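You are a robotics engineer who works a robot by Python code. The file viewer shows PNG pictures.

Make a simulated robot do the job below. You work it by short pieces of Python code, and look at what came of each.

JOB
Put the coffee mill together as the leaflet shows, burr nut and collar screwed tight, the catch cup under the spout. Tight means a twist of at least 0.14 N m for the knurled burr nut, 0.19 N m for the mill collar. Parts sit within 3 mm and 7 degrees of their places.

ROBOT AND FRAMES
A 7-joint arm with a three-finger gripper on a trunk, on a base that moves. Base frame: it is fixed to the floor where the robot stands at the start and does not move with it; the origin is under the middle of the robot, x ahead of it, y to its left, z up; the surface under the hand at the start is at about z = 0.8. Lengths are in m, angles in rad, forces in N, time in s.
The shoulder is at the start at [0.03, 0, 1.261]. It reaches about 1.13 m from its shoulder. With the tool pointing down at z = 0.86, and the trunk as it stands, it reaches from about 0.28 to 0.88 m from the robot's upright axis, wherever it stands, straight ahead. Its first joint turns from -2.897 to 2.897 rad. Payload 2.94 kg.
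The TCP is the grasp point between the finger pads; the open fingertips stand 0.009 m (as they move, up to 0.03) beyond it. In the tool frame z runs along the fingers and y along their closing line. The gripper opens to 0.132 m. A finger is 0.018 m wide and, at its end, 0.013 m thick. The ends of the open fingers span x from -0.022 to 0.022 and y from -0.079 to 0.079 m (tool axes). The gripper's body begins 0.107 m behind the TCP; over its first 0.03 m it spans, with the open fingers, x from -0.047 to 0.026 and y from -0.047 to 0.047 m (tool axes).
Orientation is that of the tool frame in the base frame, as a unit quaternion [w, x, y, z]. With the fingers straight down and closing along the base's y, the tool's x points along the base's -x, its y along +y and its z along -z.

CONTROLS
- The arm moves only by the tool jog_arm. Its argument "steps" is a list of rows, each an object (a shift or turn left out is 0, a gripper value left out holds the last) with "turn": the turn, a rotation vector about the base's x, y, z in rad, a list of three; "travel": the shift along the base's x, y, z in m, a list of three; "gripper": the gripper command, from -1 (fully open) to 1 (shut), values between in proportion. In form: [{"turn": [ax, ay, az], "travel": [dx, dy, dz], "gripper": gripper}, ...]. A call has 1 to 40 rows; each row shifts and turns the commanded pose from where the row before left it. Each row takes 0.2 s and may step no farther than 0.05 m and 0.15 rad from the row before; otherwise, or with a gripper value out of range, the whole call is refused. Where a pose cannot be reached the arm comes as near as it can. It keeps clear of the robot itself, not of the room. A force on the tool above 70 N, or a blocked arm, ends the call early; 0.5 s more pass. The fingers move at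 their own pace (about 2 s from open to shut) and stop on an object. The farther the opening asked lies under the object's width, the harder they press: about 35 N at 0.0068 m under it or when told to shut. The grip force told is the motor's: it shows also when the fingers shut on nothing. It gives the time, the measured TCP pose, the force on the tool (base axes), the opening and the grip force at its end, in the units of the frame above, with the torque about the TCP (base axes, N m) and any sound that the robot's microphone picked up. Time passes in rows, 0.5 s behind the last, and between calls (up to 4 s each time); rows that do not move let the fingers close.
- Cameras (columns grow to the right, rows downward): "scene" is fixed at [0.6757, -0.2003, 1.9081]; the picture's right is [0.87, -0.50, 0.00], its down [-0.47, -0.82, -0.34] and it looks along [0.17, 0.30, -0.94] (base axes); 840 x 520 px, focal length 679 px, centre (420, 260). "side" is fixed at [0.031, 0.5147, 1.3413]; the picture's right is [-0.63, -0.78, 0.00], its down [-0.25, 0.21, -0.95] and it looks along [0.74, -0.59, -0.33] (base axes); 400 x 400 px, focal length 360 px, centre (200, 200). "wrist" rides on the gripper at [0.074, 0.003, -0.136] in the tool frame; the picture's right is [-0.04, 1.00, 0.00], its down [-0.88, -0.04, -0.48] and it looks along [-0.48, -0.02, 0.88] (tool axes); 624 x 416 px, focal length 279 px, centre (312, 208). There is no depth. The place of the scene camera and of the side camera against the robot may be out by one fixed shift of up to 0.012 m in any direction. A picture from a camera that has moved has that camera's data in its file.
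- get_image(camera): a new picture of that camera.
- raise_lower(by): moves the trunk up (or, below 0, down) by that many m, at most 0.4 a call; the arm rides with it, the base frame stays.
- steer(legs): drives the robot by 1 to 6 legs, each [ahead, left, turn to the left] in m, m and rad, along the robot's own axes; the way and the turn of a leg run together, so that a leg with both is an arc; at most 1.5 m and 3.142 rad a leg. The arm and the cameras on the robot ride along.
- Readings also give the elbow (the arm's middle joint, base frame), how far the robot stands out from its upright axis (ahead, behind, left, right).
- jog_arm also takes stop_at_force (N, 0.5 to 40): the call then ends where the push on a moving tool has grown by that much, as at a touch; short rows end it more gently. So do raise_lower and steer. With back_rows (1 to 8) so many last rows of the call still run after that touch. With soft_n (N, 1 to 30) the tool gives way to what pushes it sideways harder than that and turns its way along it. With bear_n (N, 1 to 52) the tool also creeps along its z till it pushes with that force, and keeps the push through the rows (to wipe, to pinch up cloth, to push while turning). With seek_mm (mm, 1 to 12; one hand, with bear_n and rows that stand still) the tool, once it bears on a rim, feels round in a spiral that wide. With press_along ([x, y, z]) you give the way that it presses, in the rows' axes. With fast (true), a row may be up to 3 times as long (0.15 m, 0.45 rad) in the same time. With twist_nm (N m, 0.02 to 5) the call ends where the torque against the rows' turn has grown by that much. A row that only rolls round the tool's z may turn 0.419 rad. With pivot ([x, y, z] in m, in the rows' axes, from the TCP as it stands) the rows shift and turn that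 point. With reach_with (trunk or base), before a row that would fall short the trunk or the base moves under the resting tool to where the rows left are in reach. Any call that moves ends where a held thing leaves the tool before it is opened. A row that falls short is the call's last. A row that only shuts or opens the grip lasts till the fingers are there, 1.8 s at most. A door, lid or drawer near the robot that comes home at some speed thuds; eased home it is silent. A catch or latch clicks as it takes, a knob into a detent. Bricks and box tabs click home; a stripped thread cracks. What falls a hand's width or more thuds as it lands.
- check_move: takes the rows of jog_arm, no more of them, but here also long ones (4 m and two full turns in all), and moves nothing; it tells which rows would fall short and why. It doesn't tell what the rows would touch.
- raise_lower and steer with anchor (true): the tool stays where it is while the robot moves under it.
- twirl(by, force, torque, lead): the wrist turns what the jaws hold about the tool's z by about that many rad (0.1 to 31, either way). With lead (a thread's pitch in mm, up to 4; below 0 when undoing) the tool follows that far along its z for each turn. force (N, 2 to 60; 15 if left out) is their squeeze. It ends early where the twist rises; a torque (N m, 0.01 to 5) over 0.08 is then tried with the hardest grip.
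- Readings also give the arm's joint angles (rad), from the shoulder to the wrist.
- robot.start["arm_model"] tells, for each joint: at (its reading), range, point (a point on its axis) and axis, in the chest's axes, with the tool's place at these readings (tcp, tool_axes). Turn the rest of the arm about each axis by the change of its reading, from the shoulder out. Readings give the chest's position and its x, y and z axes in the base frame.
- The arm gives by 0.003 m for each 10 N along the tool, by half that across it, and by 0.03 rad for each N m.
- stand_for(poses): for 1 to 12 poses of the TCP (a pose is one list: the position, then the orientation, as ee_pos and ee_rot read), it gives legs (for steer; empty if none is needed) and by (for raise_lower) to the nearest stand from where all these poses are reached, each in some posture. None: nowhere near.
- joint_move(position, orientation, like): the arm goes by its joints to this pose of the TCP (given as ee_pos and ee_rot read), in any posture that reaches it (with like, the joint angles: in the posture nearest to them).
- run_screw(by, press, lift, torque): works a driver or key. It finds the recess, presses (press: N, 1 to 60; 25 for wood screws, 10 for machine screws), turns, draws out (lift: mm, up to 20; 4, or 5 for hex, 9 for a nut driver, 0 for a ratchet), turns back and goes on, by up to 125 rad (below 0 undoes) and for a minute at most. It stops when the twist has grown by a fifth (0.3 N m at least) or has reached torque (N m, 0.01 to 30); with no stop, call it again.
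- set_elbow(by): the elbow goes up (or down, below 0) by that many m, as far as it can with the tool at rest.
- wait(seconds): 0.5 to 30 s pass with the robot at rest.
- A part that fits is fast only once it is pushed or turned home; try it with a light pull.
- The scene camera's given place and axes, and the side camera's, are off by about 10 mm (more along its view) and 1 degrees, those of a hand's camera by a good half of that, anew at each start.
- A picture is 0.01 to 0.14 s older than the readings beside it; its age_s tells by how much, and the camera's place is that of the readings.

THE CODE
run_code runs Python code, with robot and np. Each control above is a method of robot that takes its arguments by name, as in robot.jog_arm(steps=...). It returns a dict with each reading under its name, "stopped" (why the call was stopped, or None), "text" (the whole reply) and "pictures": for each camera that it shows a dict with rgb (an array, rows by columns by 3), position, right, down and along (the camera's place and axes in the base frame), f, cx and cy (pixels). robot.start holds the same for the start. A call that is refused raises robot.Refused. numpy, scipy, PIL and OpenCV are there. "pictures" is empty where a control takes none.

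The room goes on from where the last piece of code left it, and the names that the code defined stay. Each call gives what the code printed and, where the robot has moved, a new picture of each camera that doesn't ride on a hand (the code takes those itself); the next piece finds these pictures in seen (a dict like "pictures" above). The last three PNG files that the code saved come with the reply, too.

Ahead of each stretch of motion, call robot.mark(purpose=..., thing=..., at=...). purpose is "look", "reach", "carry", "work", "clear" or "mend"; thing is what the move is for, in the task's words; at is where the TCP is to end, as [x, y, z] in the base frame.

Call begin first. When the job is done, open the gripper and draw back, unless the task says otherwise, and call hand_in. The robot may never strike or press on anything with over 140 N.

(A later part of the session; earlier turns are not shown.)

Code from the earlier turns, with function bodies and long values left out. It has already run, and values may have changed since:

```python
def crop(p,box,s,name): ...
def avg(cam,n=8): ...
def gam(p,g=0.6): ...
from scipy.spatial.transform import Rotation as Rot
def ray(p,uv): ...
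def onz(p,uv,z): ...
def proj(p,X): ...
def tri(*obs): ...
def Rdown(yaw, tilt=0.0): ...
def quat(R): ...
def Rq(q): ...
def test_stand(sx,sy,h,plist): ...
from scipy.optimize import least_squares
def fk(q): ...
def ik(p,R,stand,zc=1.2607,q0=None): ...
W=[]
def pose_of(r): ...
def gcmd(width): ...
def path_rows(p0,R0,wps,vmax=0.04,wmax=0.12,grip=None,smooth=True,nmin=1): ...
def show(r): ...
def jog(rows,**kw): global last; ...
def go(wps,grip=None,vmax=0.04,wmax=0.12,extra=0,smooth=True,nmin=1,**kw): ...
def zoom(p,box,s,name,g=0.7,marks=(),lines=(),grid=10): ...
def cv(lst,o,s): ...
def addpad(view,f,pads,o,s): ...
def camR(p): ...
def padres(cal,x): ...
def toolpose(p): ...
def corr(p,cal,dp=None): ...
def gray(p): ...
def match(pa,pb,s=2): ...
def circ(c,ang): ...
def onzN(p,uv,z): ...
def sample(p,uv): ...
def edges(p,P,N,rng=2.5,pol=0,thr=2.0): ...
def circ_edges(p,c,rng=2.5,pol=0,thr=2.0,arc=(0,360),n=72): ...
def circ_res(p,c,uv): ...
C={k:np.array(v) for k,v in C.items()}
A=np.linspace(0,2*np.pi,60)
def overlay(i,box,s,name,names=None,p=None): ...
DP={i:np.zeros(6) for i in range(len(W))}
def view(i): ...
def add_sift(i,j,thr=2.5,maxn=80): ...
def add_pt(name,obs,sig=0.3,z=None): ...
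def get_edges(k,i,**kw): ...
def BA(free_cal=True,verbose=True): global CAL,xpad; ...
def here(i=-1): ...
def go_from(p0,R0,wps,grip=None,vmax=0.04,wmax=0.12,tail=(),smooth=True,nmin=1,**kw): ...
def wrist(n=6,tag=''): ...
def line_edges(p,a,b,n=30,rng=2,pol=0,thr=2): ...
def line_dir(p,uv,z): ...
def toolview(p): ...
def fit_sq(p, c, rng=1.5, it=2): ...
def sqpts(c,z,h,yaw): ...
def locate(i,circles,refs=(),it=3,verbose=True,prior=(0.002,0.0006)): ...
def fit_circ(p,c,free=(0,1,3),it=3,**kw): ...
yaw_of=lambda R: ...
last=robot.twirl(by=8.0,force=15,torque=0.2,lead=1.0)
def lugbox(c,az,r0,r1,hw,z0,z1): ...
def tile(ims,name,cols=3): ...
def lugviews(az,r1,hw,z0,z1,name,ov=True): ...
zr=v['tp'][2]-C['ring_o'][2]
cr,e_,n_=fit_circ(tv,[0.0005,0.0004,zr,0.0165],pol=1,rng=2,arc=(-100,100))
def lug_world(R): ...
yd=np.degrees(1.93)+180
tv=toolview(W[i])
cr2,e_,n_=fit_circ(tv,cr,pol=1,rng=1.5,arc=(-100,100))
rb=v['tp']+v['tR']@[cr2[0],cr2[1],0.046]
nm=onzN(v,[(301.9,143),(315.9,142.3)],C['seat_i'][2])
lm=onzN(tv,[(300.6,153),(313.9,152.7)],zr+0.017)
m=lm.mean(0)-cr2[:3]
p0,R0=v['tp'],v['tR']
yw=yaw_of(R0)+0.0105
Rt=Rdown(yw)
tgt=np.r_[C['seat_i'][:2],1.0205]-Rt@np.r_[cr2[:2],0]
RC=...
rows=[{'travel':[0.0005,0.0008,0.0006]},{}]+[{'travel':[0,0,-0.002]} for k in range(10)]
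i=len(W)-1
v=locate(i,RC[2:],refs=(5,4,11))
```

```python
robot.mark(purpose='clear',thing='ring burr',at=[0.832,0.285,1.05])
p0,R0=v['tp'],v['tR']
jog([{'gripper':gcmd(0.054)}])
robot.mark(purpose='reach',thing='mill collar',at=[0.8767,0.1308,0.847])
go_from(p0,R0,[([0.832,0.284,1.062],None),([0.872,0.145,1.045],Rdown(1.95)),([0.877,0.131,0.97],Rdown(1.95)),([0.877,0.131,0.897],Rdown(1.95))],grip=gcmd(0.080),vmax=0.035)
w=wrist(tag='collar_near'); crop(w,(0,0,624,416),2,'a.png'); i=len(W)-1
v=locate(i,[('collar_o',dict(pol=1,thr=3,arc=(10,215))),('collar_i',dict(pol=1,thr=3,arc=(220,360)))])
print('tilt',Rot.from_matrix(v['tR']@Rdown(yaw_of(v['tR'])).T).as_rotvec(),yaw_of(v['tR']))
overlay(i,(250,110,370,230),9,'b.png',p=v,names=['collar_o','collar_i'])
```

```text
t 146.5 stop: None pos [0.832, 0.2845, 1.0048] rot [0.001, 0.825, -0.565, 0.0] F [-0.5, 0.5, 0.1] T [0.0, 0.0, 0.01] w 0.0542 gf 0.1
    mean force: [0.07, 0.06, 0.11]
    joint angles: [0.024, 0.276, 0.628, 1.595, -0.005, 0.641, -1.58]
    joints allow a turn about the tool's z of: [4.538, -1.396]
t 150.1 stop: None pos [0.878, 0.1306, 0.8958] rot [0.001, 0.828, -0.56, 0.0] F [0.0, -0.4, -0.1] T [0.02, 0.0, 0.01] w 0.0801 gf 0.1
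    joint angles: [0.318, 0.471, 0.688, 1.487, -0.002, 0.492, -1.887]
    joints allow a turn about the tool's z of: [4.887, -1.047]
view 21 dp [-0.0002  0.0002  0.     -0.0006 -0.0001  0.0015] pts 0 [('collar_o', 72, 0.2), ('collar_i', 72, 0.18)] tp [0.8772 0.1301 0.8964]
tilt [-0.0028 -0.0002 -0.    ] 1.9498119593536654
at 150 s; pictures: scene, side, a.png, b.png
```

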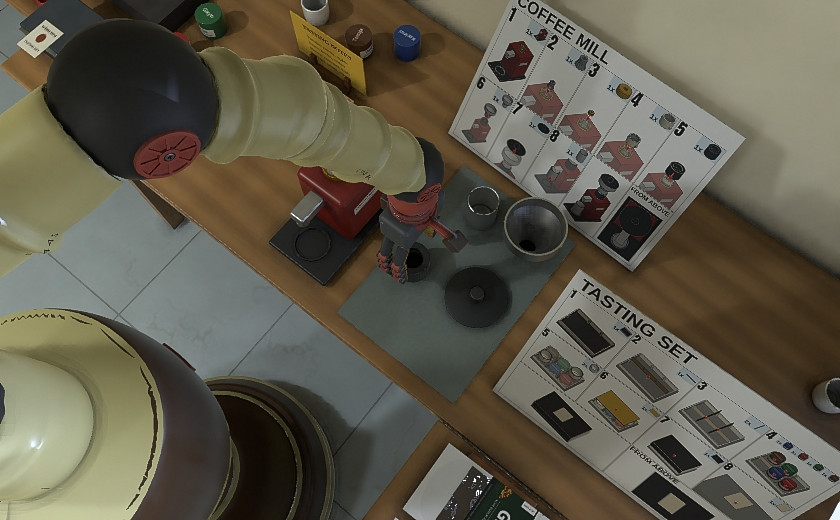

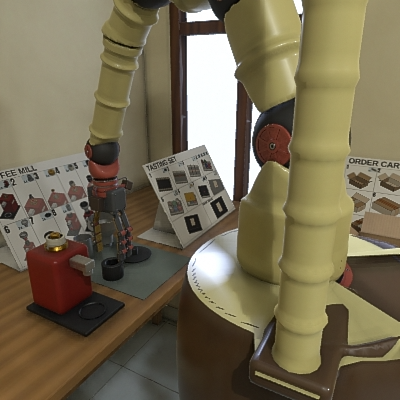

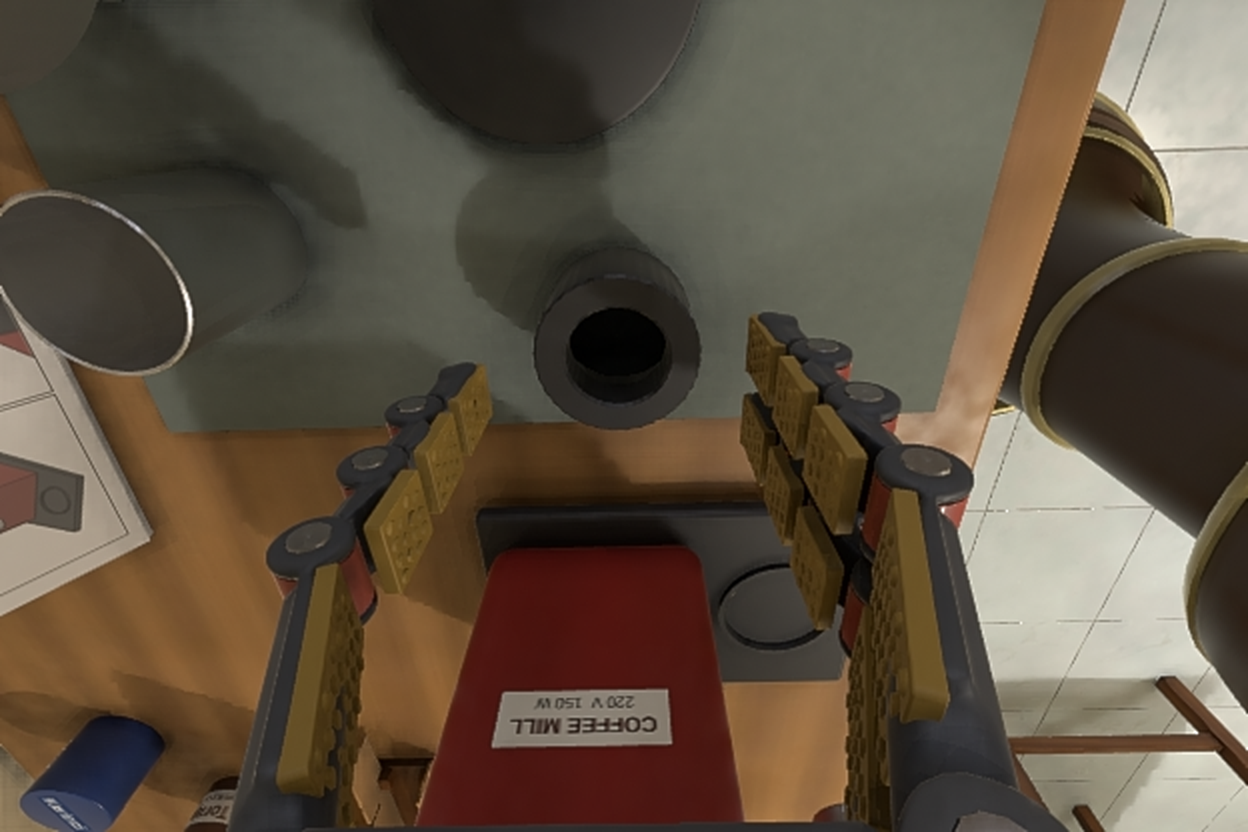

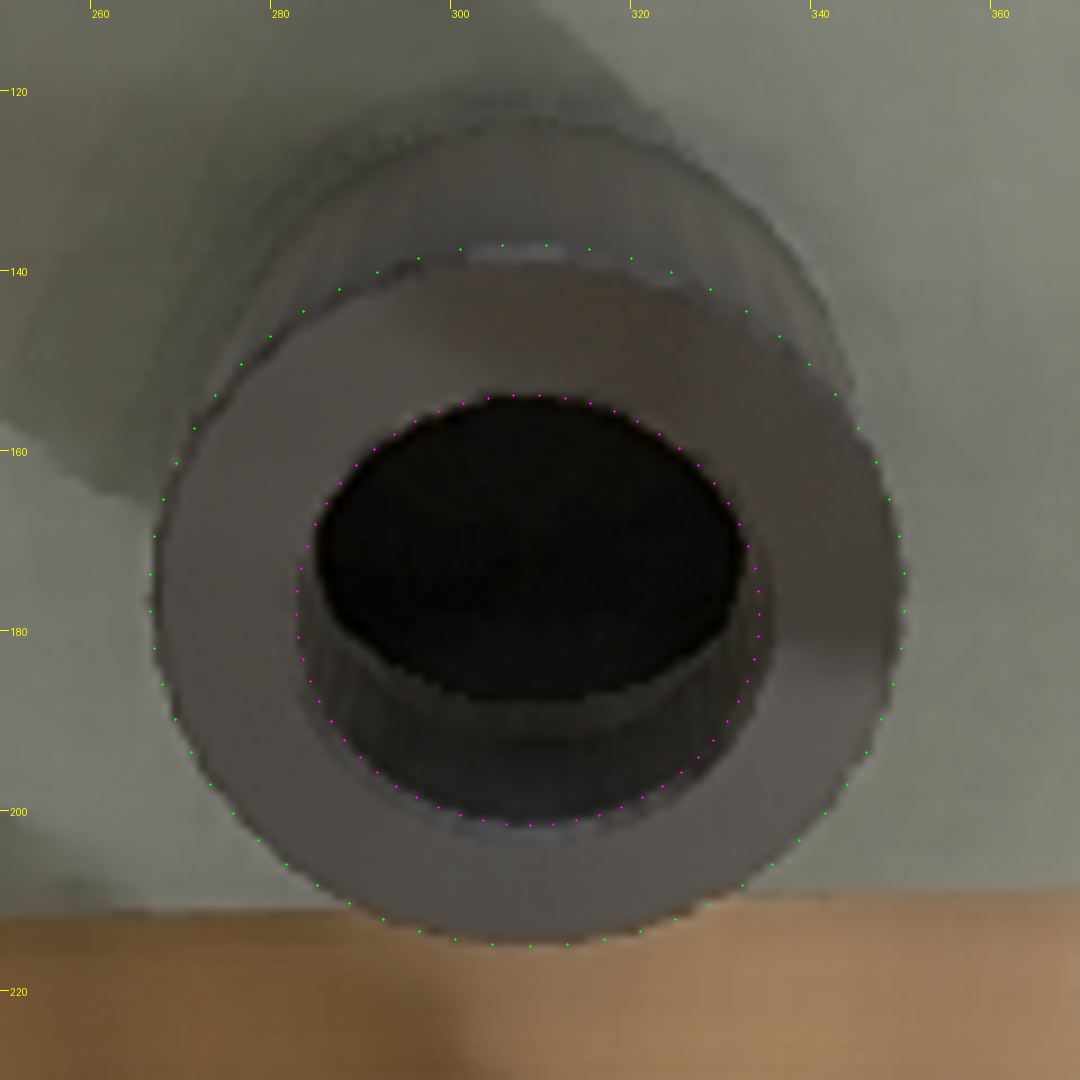

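```python
v=locate(21,[('collar_o',dict(pol=1,thr=3,arc=(10,215))),('collar_i',dict(pol=1,thr=3,arc=(220,360))),('cup',dict(pol=1,thr=4,arc=(120,300)))])
p0,R0=v['tp'],v['tR']
Rt=Rdown(1.95); tgt=np.r_[C['collar_o'][:2],0.848]-Rt@np.array([0.0006,0.0004,0])
go_from(p0,R0,[(tgt,Rt)],vmax=0.016,tail=[{},{'gripper':gcmd(0.053)},{}])
w=wrist(tag='collar_grip'); i=len(W)-1; DP[i]=np.zeros(6); v=view(i)
zc=np.mean([v['tp'][2],last['ee_pos'][2]])-C['collar_o'][2]; tv=toolview(w)
cc,e_,n_=fit_circ(tv,[0.0005,0.0004,zc,0.0183],pol=1,rng=2,arc=(-70,70),free=(0,1)); print(cc,e_)
print(fit_circ(tv,[0.0005,0.0004,zc,0.0298],pol=1,rng=2,arc=(120,240),free=(0,1)))
crop(w,(0,0,624,416),2,'a.png')
zoom(w,(235,120,385,270),7,'b.png',lines=[proj(tv,circ(cc,A)),proj(tv,circ([*cc[:3],0.0298],A)),proj(tv,circ([*cc[:2],zc+0.043,0.0298],A))])
```

```text
view 21 dp [-0.0006  0.      0.0036 -0.0006 -0.0001  0.0016] pts 0 [('collar_o', 72, 0.21), ('collar_i', 72, 0.18), ('cup', 72, 0.24)] tp [0.8773 0.1301 0.8965]
t 153.2 stop: None pos [0.8771, 0.131, 0.8486] rot [0.003, 0.828, -0.56, -0.001] F [0.2, 1.1, 0.1] T [0.02, 0.02, -0.01] w 0.0593 gf 26.6
    mean force: [0.06, 0.01, -0.03]
    joint angles: [0.316, 0.559, 0.71, 1.436, 0.0, 0.435, -1.885]
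    joints allow a turn about the tool's z of: [4.887, -1.047]
[0.0021 0.0006 0.0027 0.0183] 0.36
(array([0.0022, 0.0005, 0.0027, 0.0298]), 0.28, 72)
at 153 s; pictures: scene, side, a.png, b.png
```

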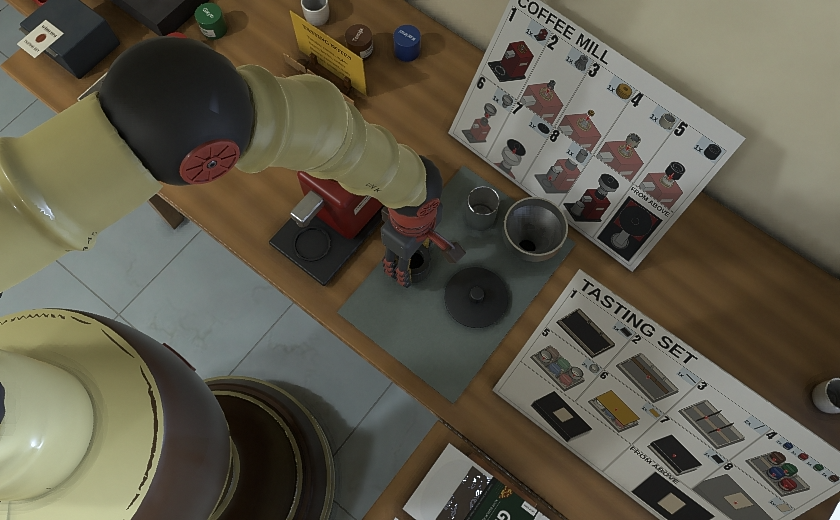

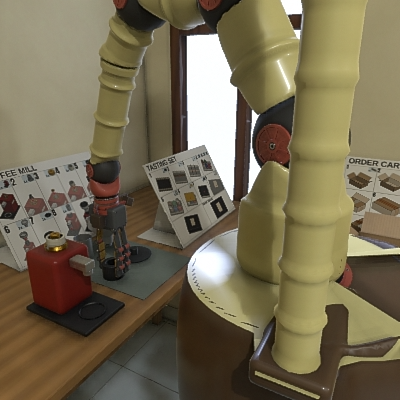

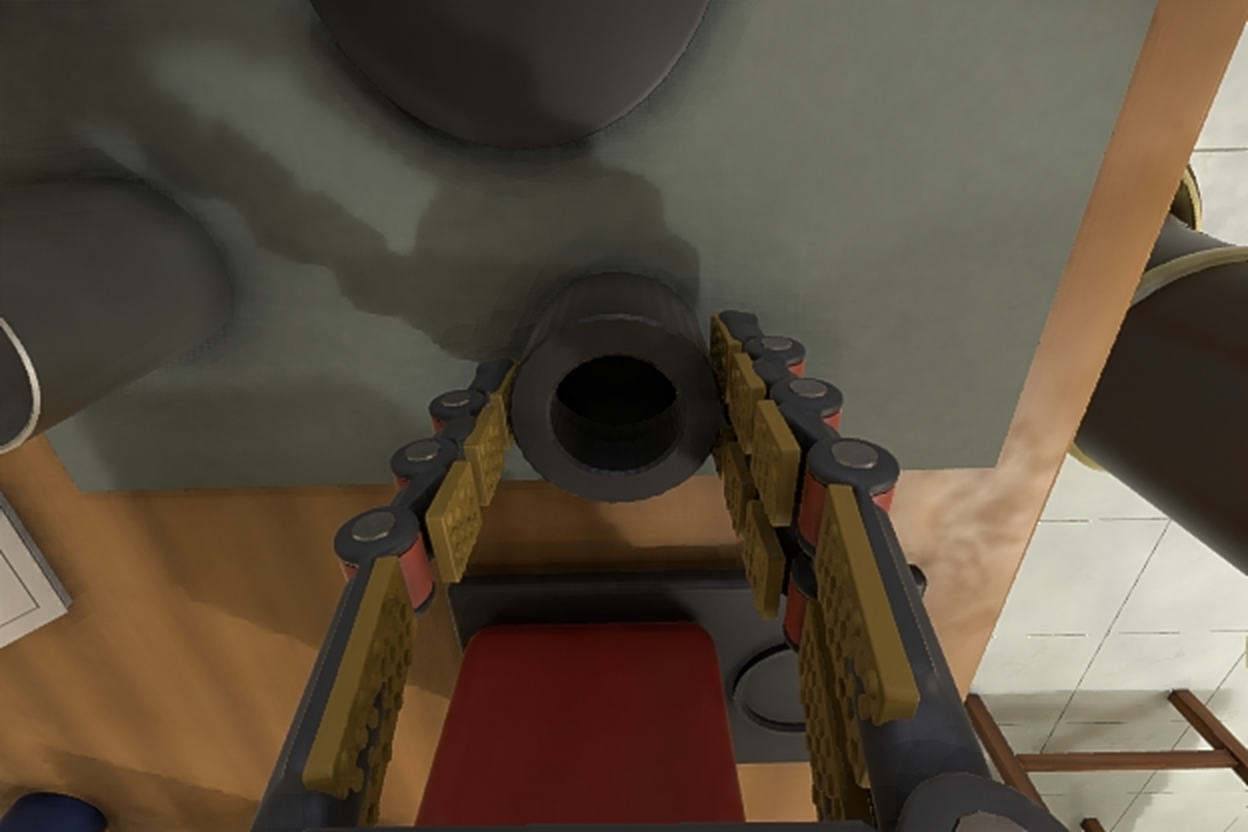

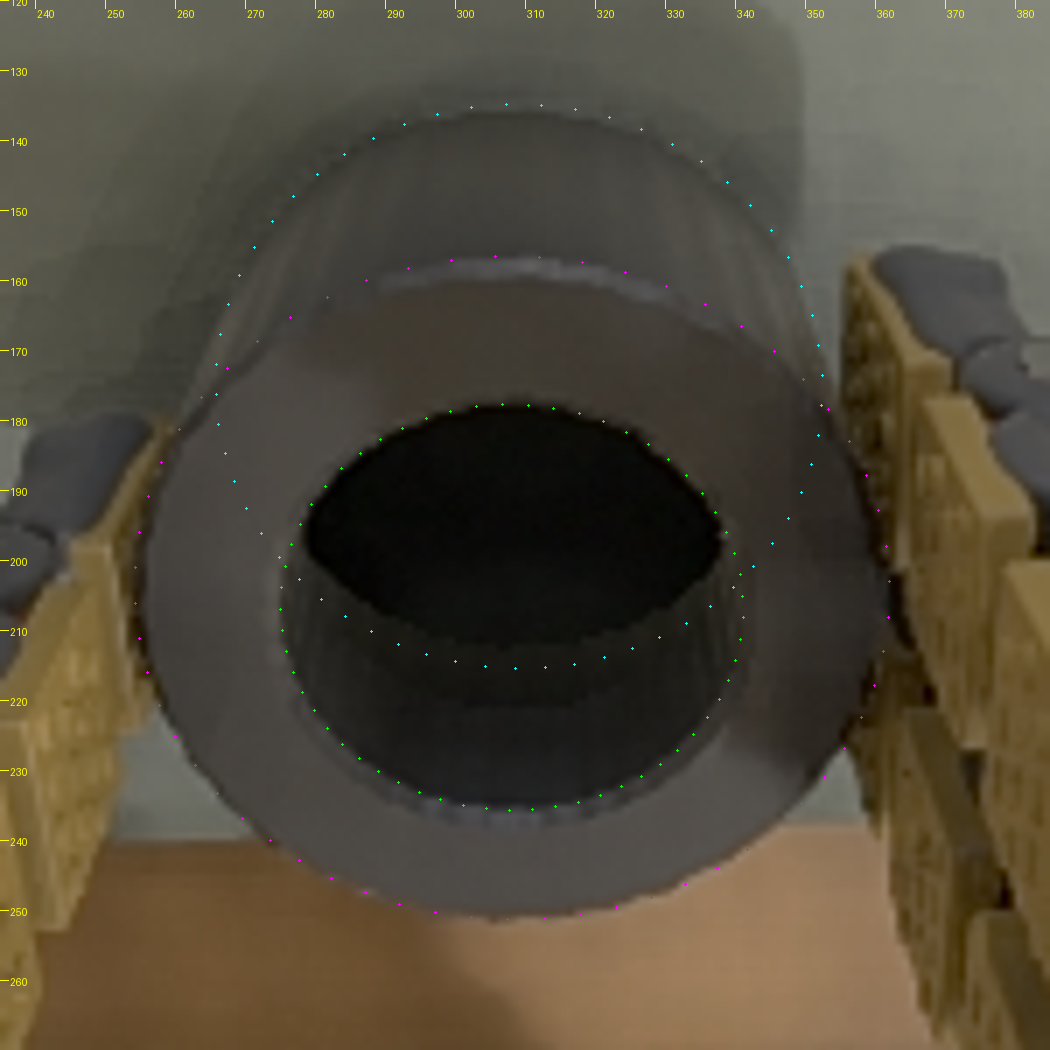

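```python
def fit_multi(p,c,parts,it=3):
    c=np.array(c,float)
    for n in range(it):
        E=[(r_,dz,circ_edges(p,[c[0],c[1],c[2]+dz,r_],**kw)) for r_,dz,kw in parts]
        r=least_squares(lambda x:np.concatenate([circ_res(p,[x[0],x[1],x[2]+dz,r_],e) for r_,dz,e in E]),c,x_scale=0.001,loss='soft_l1',f_scale=0.4);c=r.x
    return c,round(float(np.sqrt(np.mean(r.fun**2))),2)
CP=[(C['collar_i'][3],0,dict(pol=1,rng=1.5,arc=(-70,70))),(C['collar_o'][3],0,dict(pol=1,rng=1.5,arc=(120,240)))]
c3,e_=fit_multi(tv,cc[:3],CP);print(c3,e_)
v=locate(22,[('lid',dict(pol=1,arc=(60,160))),('collar_o',dict(pol=1,thr=3,arc=(50,170))),('collar_i',dict(pol=1,thr=3,arc=(220,360))),('cup',dict(pol=1,thr=4,arc=(170,240)))])
print(v['tR'].T@(C['collar_o'][:3]-v['tp']))
```

```text
[0.0019 0.0006 0.0031] 0.33
view 22 dp [-0.0187  0.0034 -0.0198  0.0008  0.0013  0.0021] pts 0 [('lid', 49, 0.76), ('collar_o', 72, 0.37), ('collar_i', 72, 0.32), ('cup', 16, 0.31)] tp [0.8769 0.1322 0.8494]
[0.0013 0.0005 0.0042]
at 153 s; pictures: none, as the robot has not moved
```

```python
DP[22]=np.zeros(6)
cc=np.array([0.0018,0.0006,0.0033])
robot.mark(purpose='carry',thing='mill collar',at=[0.8318,0.2848,1.013])
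p0=np.array([0.8770,0.1316,0.8485]);R0=view(22)['tR']
Rt=Rdown(2.75); tgt=np.r_[C['seat_i'][:2],1.024]-Rt@np.r_[cc[:2],0]
go_from(p0,R0,[([0.877,0.1316,0.91],Rdown(1.97)),([0.872,0.145,1.06],Rdown(2.25)),([0.845,0.24,1.085],Rdown(2.6)),([tgt[0],tgt[1],1.078],Rt),([tgt[0],tgt[1],1.05],Rt)],vmax=0.03,wmax=0.135,tail=[{'travel':[0,0,-0.0065]}]*4)
w=wrist(tag='collar_hover'); crop(w,(0,0,624,416),2,'a.png'); i=len(W)-1; DP[i]=np.zeros(6)
print(tgt,toolpose(w)[0])
zoom(w,(245,120,375,260),8,'b.png',g=0.45,lines=[proj(view(i),circ(C['nut_on'],A))])
```

```text
t 158.3 stop: None pos [0.8299, 0.2857, 1.0252] rot [-0.004, 0.981, -0.196, -0.001] F [0.8, 0.1, 0.0] T [-0.02, 0.04, -0.05] w 0.0593 gf 26.6
    joint angles: [0.028, 0.246, 0.614, 1.606, 0.014, 0.668, -2.405]
    joints allow a turn about the tool's z of: [5.411, -0.524]
[0.8303 0.286  1.024 ] [0.8303 0.286  1.0233]
at 158 s; pictures: scene, side, a.png, b.png
```

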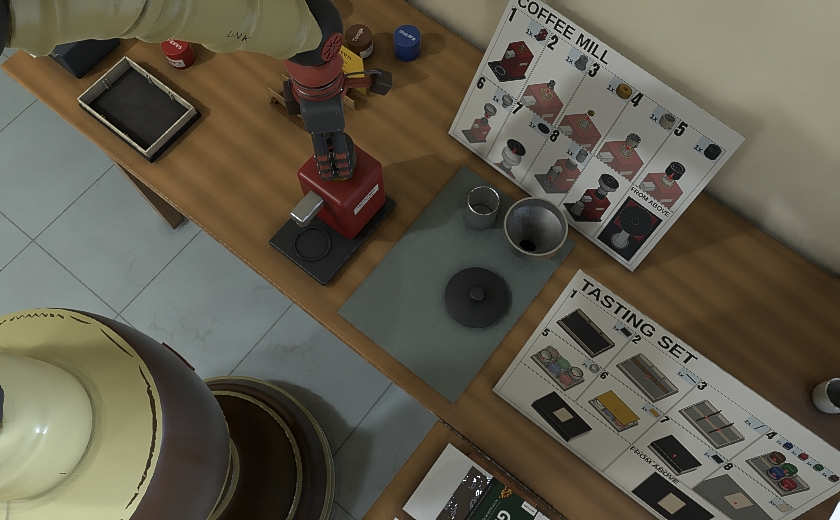

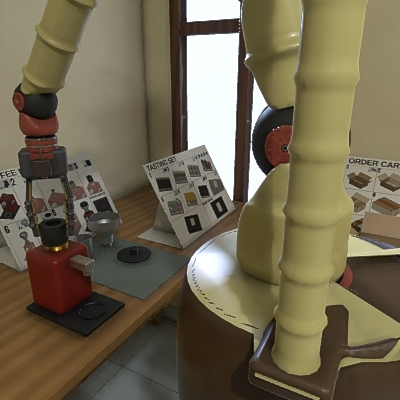

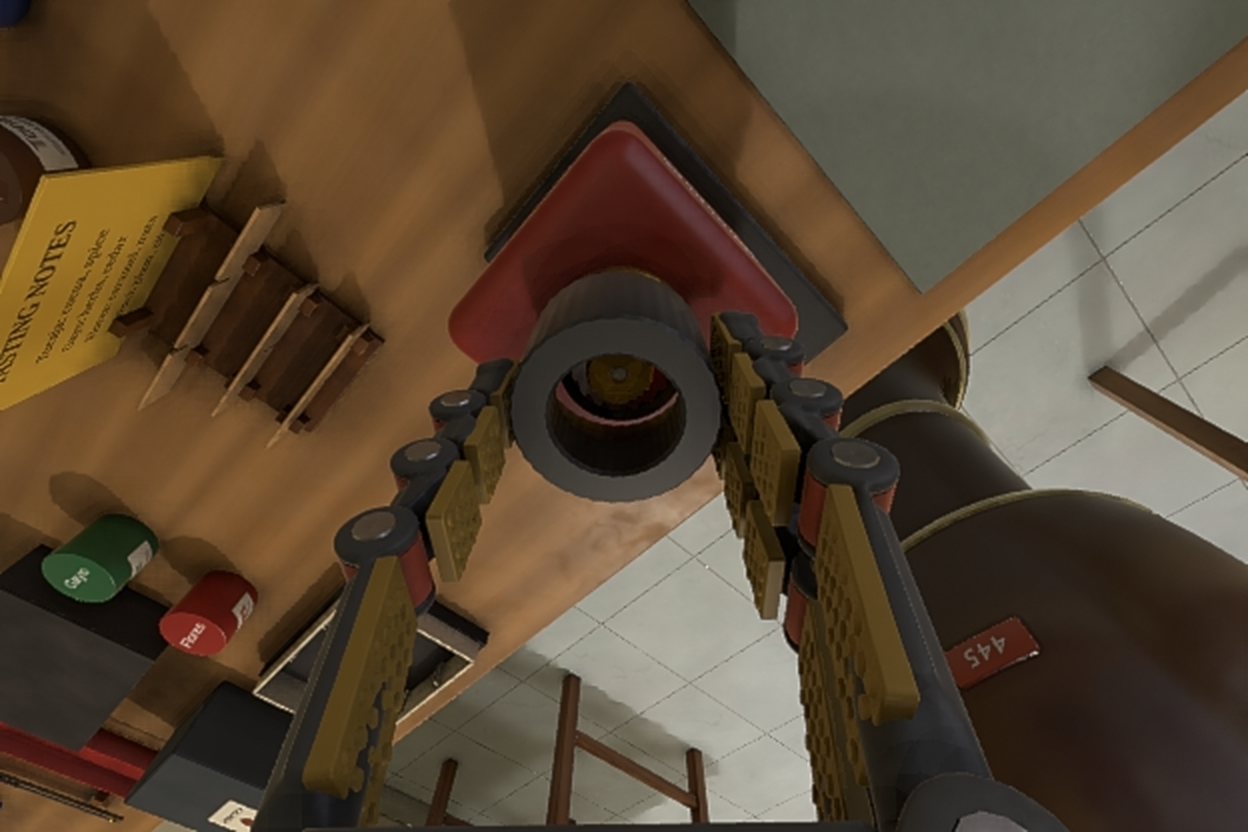

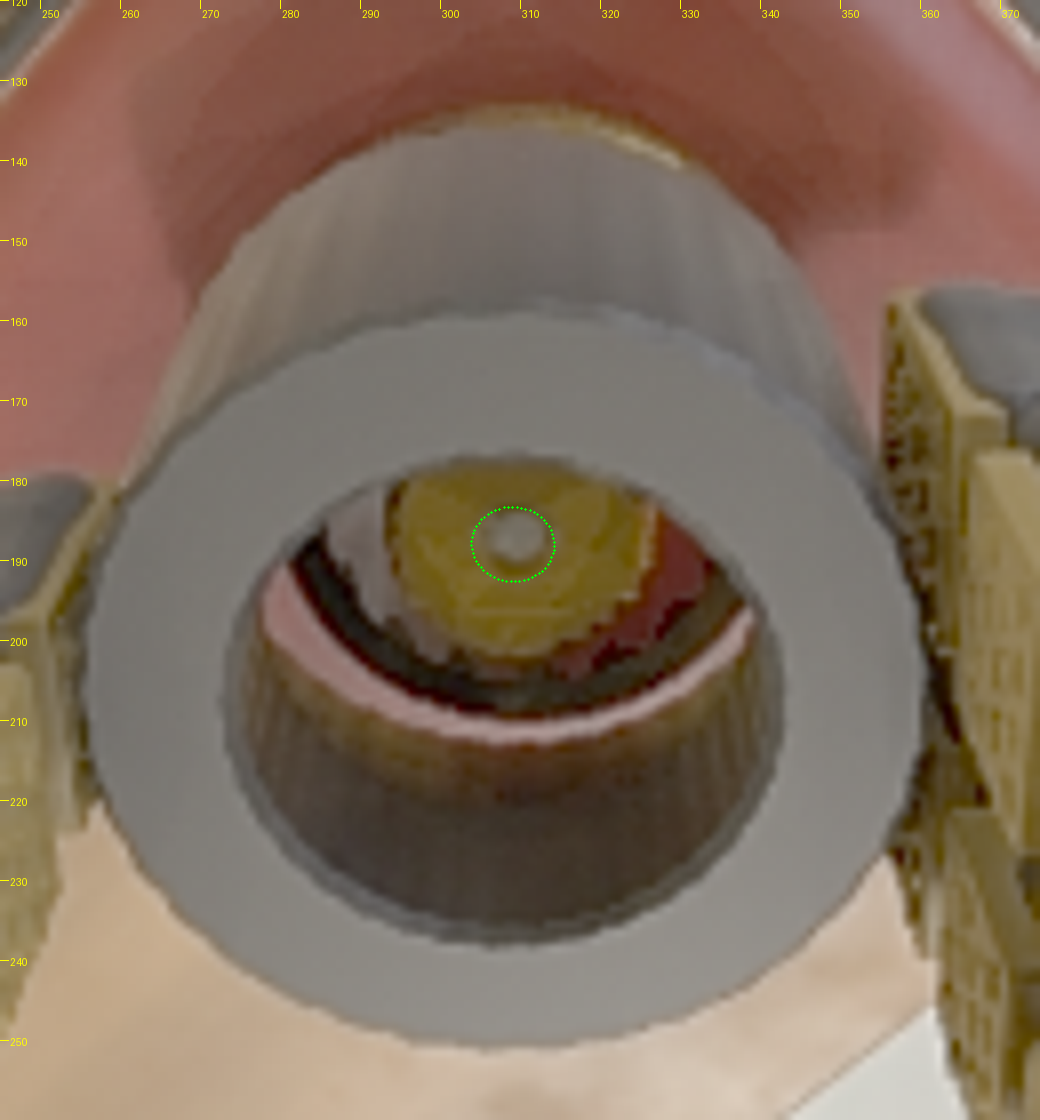

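```python
i=23
C['stud']=np.r_[C['seat_i'][:2],0.992,0.0023]; C['ring_on']=np.r_[C['seat_i'][:2],0.9868,0.0209]
print('stud check',fit_circ(view(15),C['stud'],pol=-1,rng=1,n=24),fit_circ(view(20),C['stud'],pol=-1,rng=1,n=24),fit_circ(view(18),C['stud'],pol=-1,rng=1,n=24))
tv=toolview(W[i]); c3,e_=fit_multi(tv,cc,CP);print(c3,e_)
ya=np.degrees(2.75)
# start from the stud's pixel
X=onz(view(i),(309.6,186.9),0.992); DP[i][3:5]=C['stud'][:2]-X[:2]
v=locate(i,[('stud',dict(pol=-1,rng=1,n=24,thr=1)),('ring_on',dict(pol=1,rng=1.5,arc=(ya-55,ya+55)))],refs=(11,))
print('tilt',Rot.from_matrix(v['tR']@Rdown(yaw_of(v['tR'])).T).as_rotvec(),yaw_of(v['tR']))
print('collar bottom',v['tp']+v['tR']@[cc[0],cc[1],0.046],C['seat_i'])
zoom(W[i],(245,120,375,260),8,'b.png',g=0.45,lines=[proj(v,circ(C['stud'],A)),proj(v,circ(C['ring_on'],A)),proj(tv,circ([*cc[:2],0.046,0.0295],A)),proj(tv,circ([*cc,0.0193],A))])
```

```text
stud check (array([0.8322, 0.2845, 0.992 , 0.0021]), 0.08, 24) (array([0.8316, 0.2853, 0.992 , 0.002 ]), 0.11, 24) (array([0.8317, 0.2853, 0.992 , 0.002 ]), 0.09, 24)
[0.0032 0.0005 0.0013] 0.48
view 23 dp [-0.0001  0.0009 -0.0001  0.0001  0.0008  0.0006] pts 4 [('stud', 16, 0.56), ('ring_on', 72, 0.12)] tp [0.8304 0.2869 1.0239]
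tilt [ 0.0088  0.0026 -0.    ] 2.749153531523183
collar bottom [0.8317 0.286  0.9779] [0.8318 0.2848 0.9707 0.0212]
at 158 s; pictures: b.png
```

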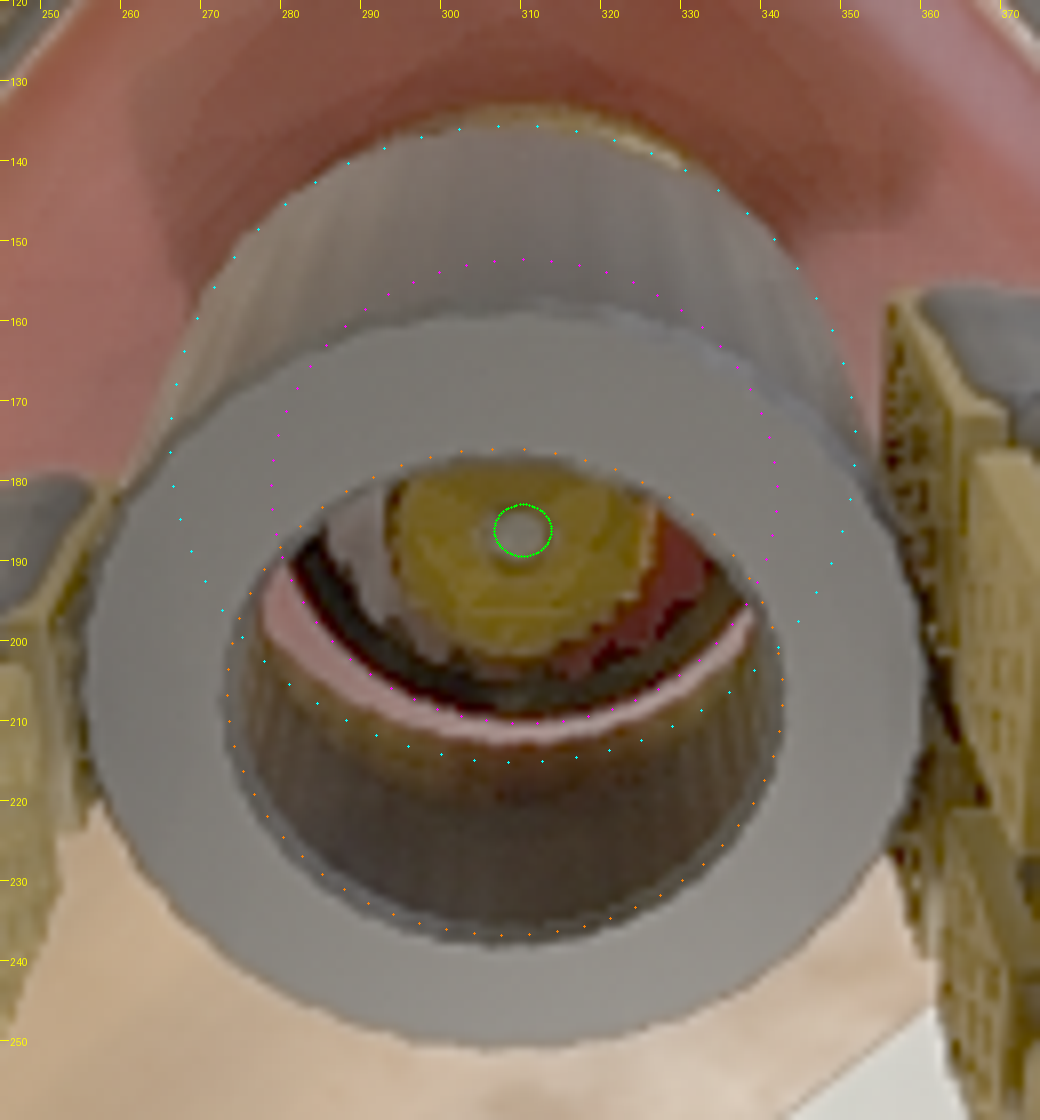

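```python
cc=np.array([0.0015,0.0006,0.0033])
p0,R0=v['tp'],v['tR']
Rt=Rdown(2.75); tgt=np.r_[C['seat_i'][:2]+[0,0.0002],1.021]-Rt@np.r_[cc[:2],0]
rows=path_rows(p0,R0,[(tgt,Rt)],vmax=0.002,smooth=False)+[{'travel':[0,0,-0.002]} for k in range(9)]
jog(rows,stop_at_force=4)
w=wrist(tag='collar_touch'); i=len(W)-1; DP[i]=np.zeros(6)
print(toolpose(w)[0])
zoom(w,(245,120,375,260),8,'b.png',g=0.45,lines=[proj(view(i),circ(C['stud'],A))])
```

```text
t 160.2 stop: stopped in row 7: the force on the tool changed by as much as was asked; the commanded pose now lies on the row's line, as far along as the tool got pos [0.8303, 0.2867, 1.014] rot [0.003, 0.981, -0.196, 0.001] F [0.4, 3.0, -1.3] T [0.04, -0.01, 0.0] w 0.0593 gf 26.9
    joint angles: [0.023, 0.26, 0.623, 1.602, -0.005, 0.653, -2.384]
    joints allow a turn about the tool's z of: [5.411, -0.524]
    stopped in row 7: the force on the tool changed by as much as was asked; the commanded pose now lies on the row's line, as far along as the tool got
[0.8301 0.287  1.0139]
at 160 s; pictures: scene, side, b.png
```

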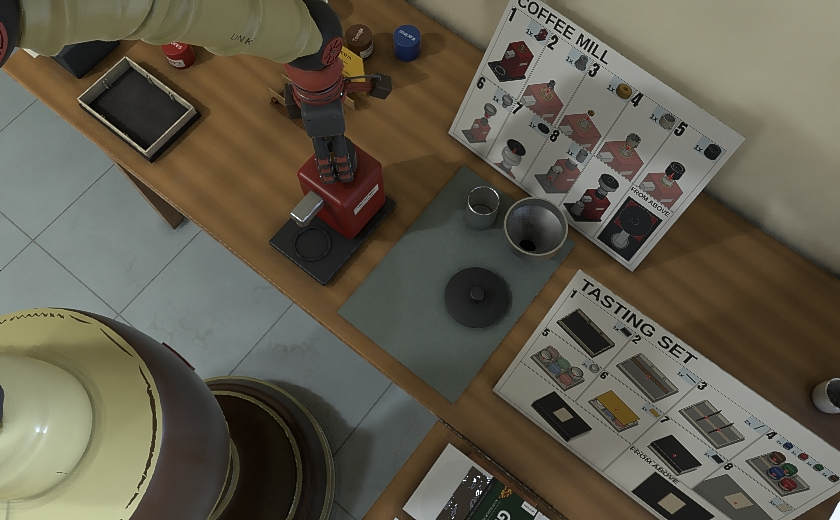

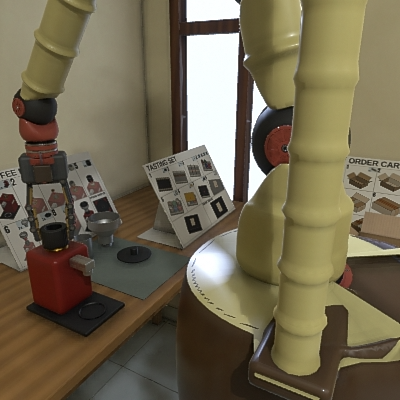

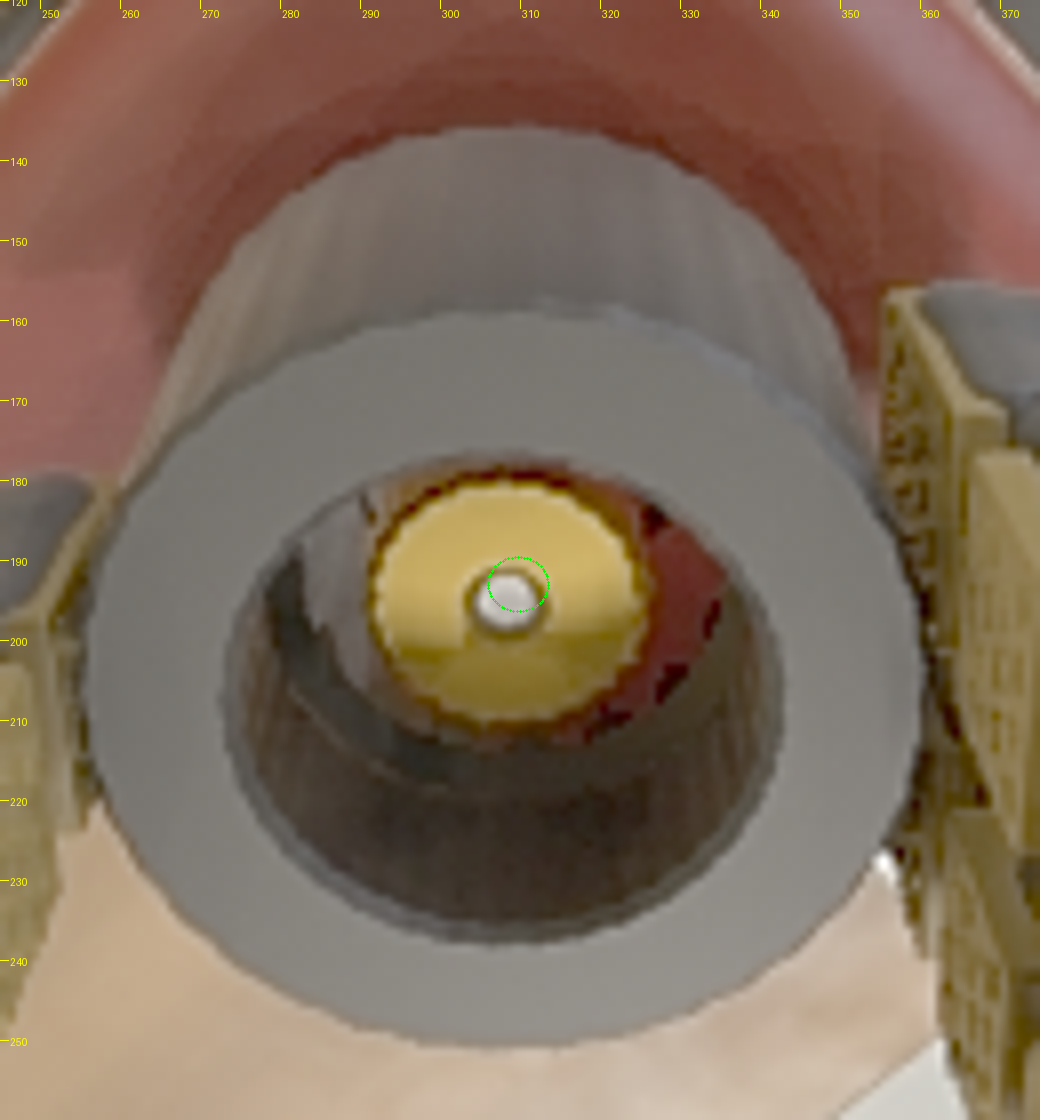

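```python
i=24
X=onz(view(i),(308.4,195),0.992); DP[i][3:5]=C['stud'][:2]-X[:2]
v=locate(i,[('nut_on',dict(pol=1,rng=1,n=24))],refs=(11,))
print('tilt',Rot.from_matrix(v['tR']@Rdown(yaw_of(v['tR'])).T).as_rotvec(),yaw_of(v['tR']))
print('collar bottom',v['tp']+v['tR']@[cc[0],cc[1],0.046],C['seat_i'])
robot.mark(purpose='work',thing='mill collar',at=[0.8318,0.2848,1.007])
piv=[float(x) for x in v['tR']@np.array([0.0013,0.0006,0.04])]
rows=[{'travel':[0,0.0004,0]},{},{},{}]+[{'turn':[0,0,-a]} for a in [0.15,0.3]+[0.35]*12+[0.3,0.2,0.1]]
jog(rows,bear_n=5,twist_nm=0.15,pivot=piv)
w=wrist(tag='collar_turn1'); i=len(W)-1; DP[i]=np.zeros(6)
print(toolpose(w)[0]); crop(w,(0,0,624,416),2,'a.png')
zoom(w,(245,120,375,260),8,'b.png',g=0.45,lines=[proj(view(i),circ(C['stud'],A))])
```

```text
view 24 dp [-0.0005  0.0005  0.0018  0.0002 -0.0011 -0.0006] pts 2 [('nut_on', 24, 0.09)] tp [0.8304 0.2859 1.0132]
tilt [-0.0041 -0.0042 -0.    ] 2.750288077829006
collar bottom [0.8317 0.2846 0.9673] [0.8318 0.2848 0.9707 0.0212]
t 165.1 stop: None pos [0.8306, 0.2847, 1.0124] rot [0.001, 0.949, 0.315, 0.004] F [-0.5, 3.3, 2.9] T [0.02, 0.02, 0.05] w 0.0593 gf 26.4
    joint angles: [0.028, 0.262, 0.623, 1.606, 0.0, 0.641, 2.854]
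    joints allow a turn about the tool's z of: [0.0, -5.76]
[0.8298 0.2837 1.0131]
at 165 s; pictures: scene, side, a.png, b.png
```

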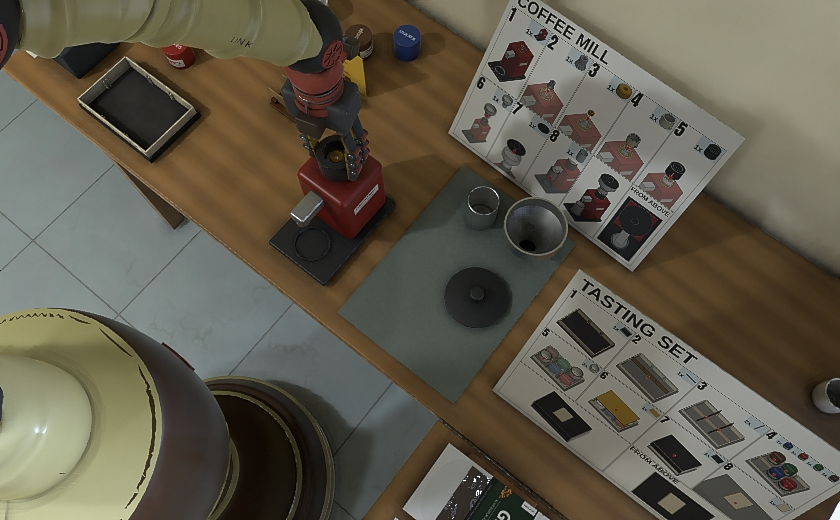

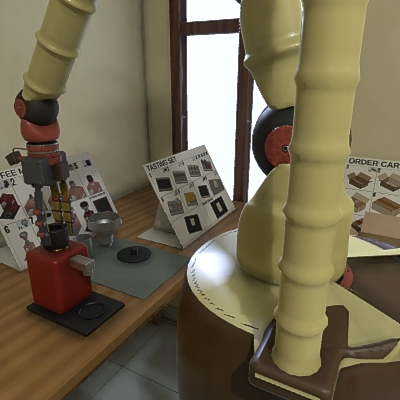

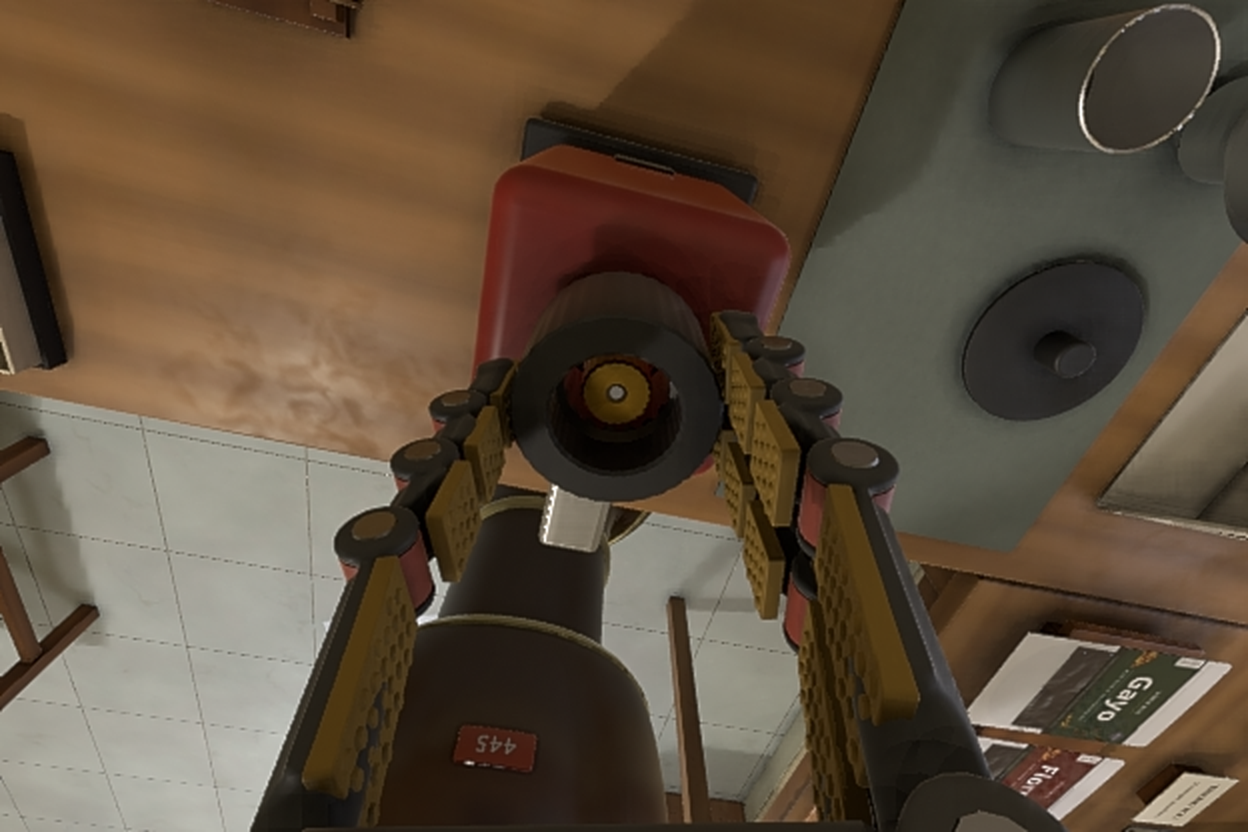

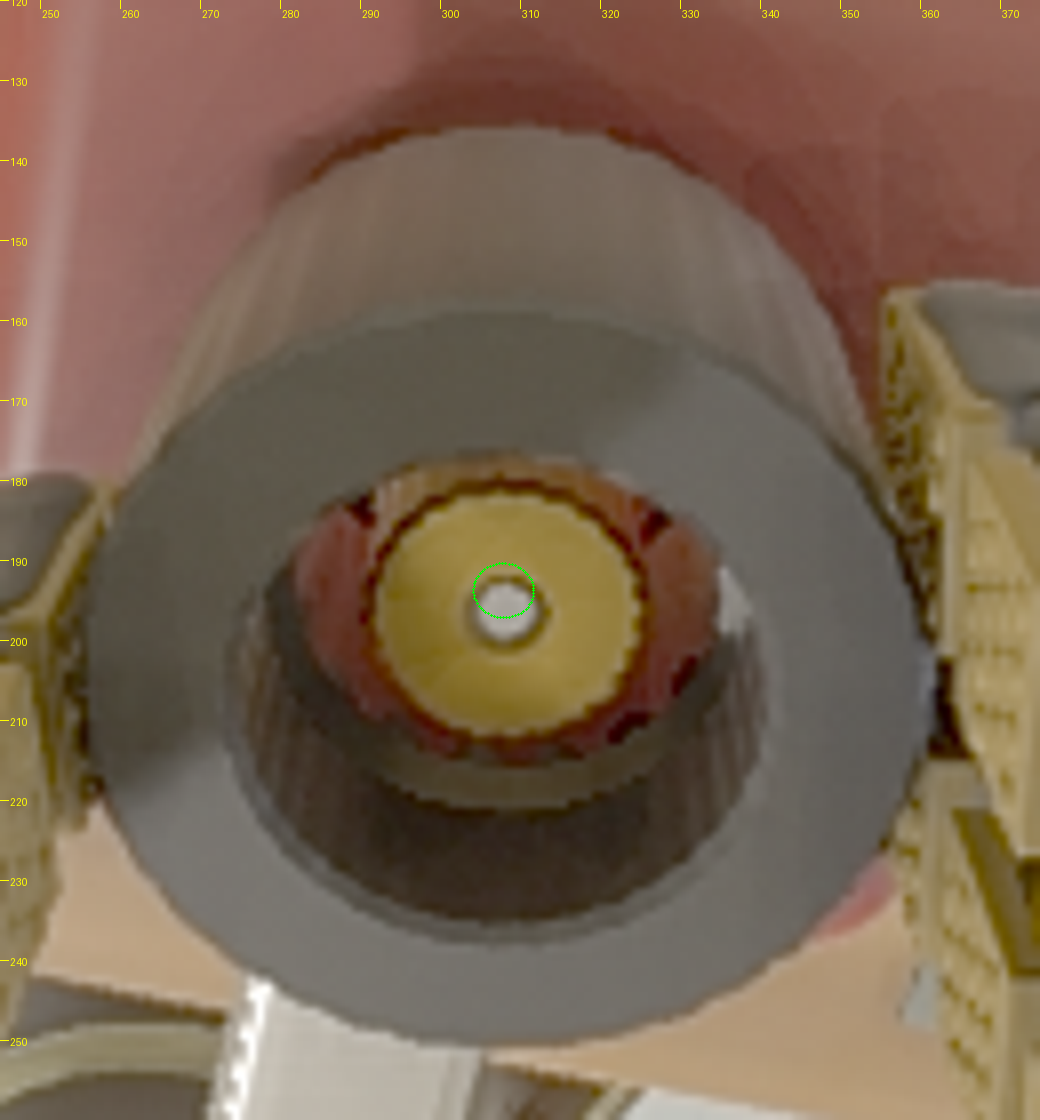

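```python
i=25
X=onz(view(i),(308.3,196.3),0.992); DP[i][3:5]=C['stud'][:2]-X[:2]
v=locate(i,[('nut_on',dict(pol=1,rng=1,n=24)),('cup',dict(pol=1,thr=4)),('lid',dict(pol=1,arc=(200,330)))])
print('tilt',Rot.from_matrix(v['tR']@Rdown(yaw_of(v['tR'])).T).as_rotvec(),yaw_of(v['tR']))
print('axis in tool',v['tR'].T@(np.r_[C['seat_i'][:2],0.98]-v['tp']))
last=robot.twirl(by=25.0,force=10,torque=0.27,lead=1.5); print(last['text'],last['stopped'])
w=wrist(tag='collar_twirl'); i=len(W)-1; DP[i]=np.zeros(6); print(toolpose(w)[0],yaw_of(toolpose(w)[1]))
crop(w,(0,0,624,416),2,'a.png')
zoom(w,(245,120,375,260),8,'b.png',g=0.45,lines=[proj(view(i),circ(C['stud'],A))])
```

```text
view 25 dp [-0.0011 -0.0025 -0.0025 -0.0002  0.0001 -0.0027] pts 0 [('nut_on', 24, 0.17), ('cup', 72, 0.41), ('lid', 72, 0.15)] tp [0.8296 0.2838 1.0104]
tilt [ 0.0007 -0.0096 -0.    ] -2.50051593649944
axis in tool [0.0021 0.0003 0.0305]
time_s: 225.8
ee_pos: [0.8307, 0.2855, 1.0096]
ee_rot: [0.003, -0.341, 0.94, -0.005]
ft_force: [-0.7, 0.0, 0.3]
mean force: [-0.22, -0.14, -0.42]
torque: [0.02, 0.02, -0.02]
gripper_width: 0.0732
grasp_force: 0.0
joint angles: [0.021, 0.272, 0.618, 1.607, -0.017, 0.634, -0.319]
elbow: [0.5617, 0.1856, 1.5845]
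trunk travel left (down, up): [-0.325, 0.215]
robot x, y, heading: [0.29, 0.0815, 0.383]
stands out: [0.63, 0.294, 0.276, 0.27]
chest position: [0.2963, 0.0846, 1.2603]
chest axes: [[0.9274, 0.3739, -0.0048], [-0.3739, 0.9275, -0.0009], [0.0041, 0.0026, 1.0]]
fingers rolled: 13.125
strokes: 7
stopped: the twist at the wrist rose to the torque asked for the twist at the wrist rose to the torque asked for
[0.831  0.2845 1.0091] 0.694110018126063
at 226 s; pictures: scene, side, a.png, b.png
```

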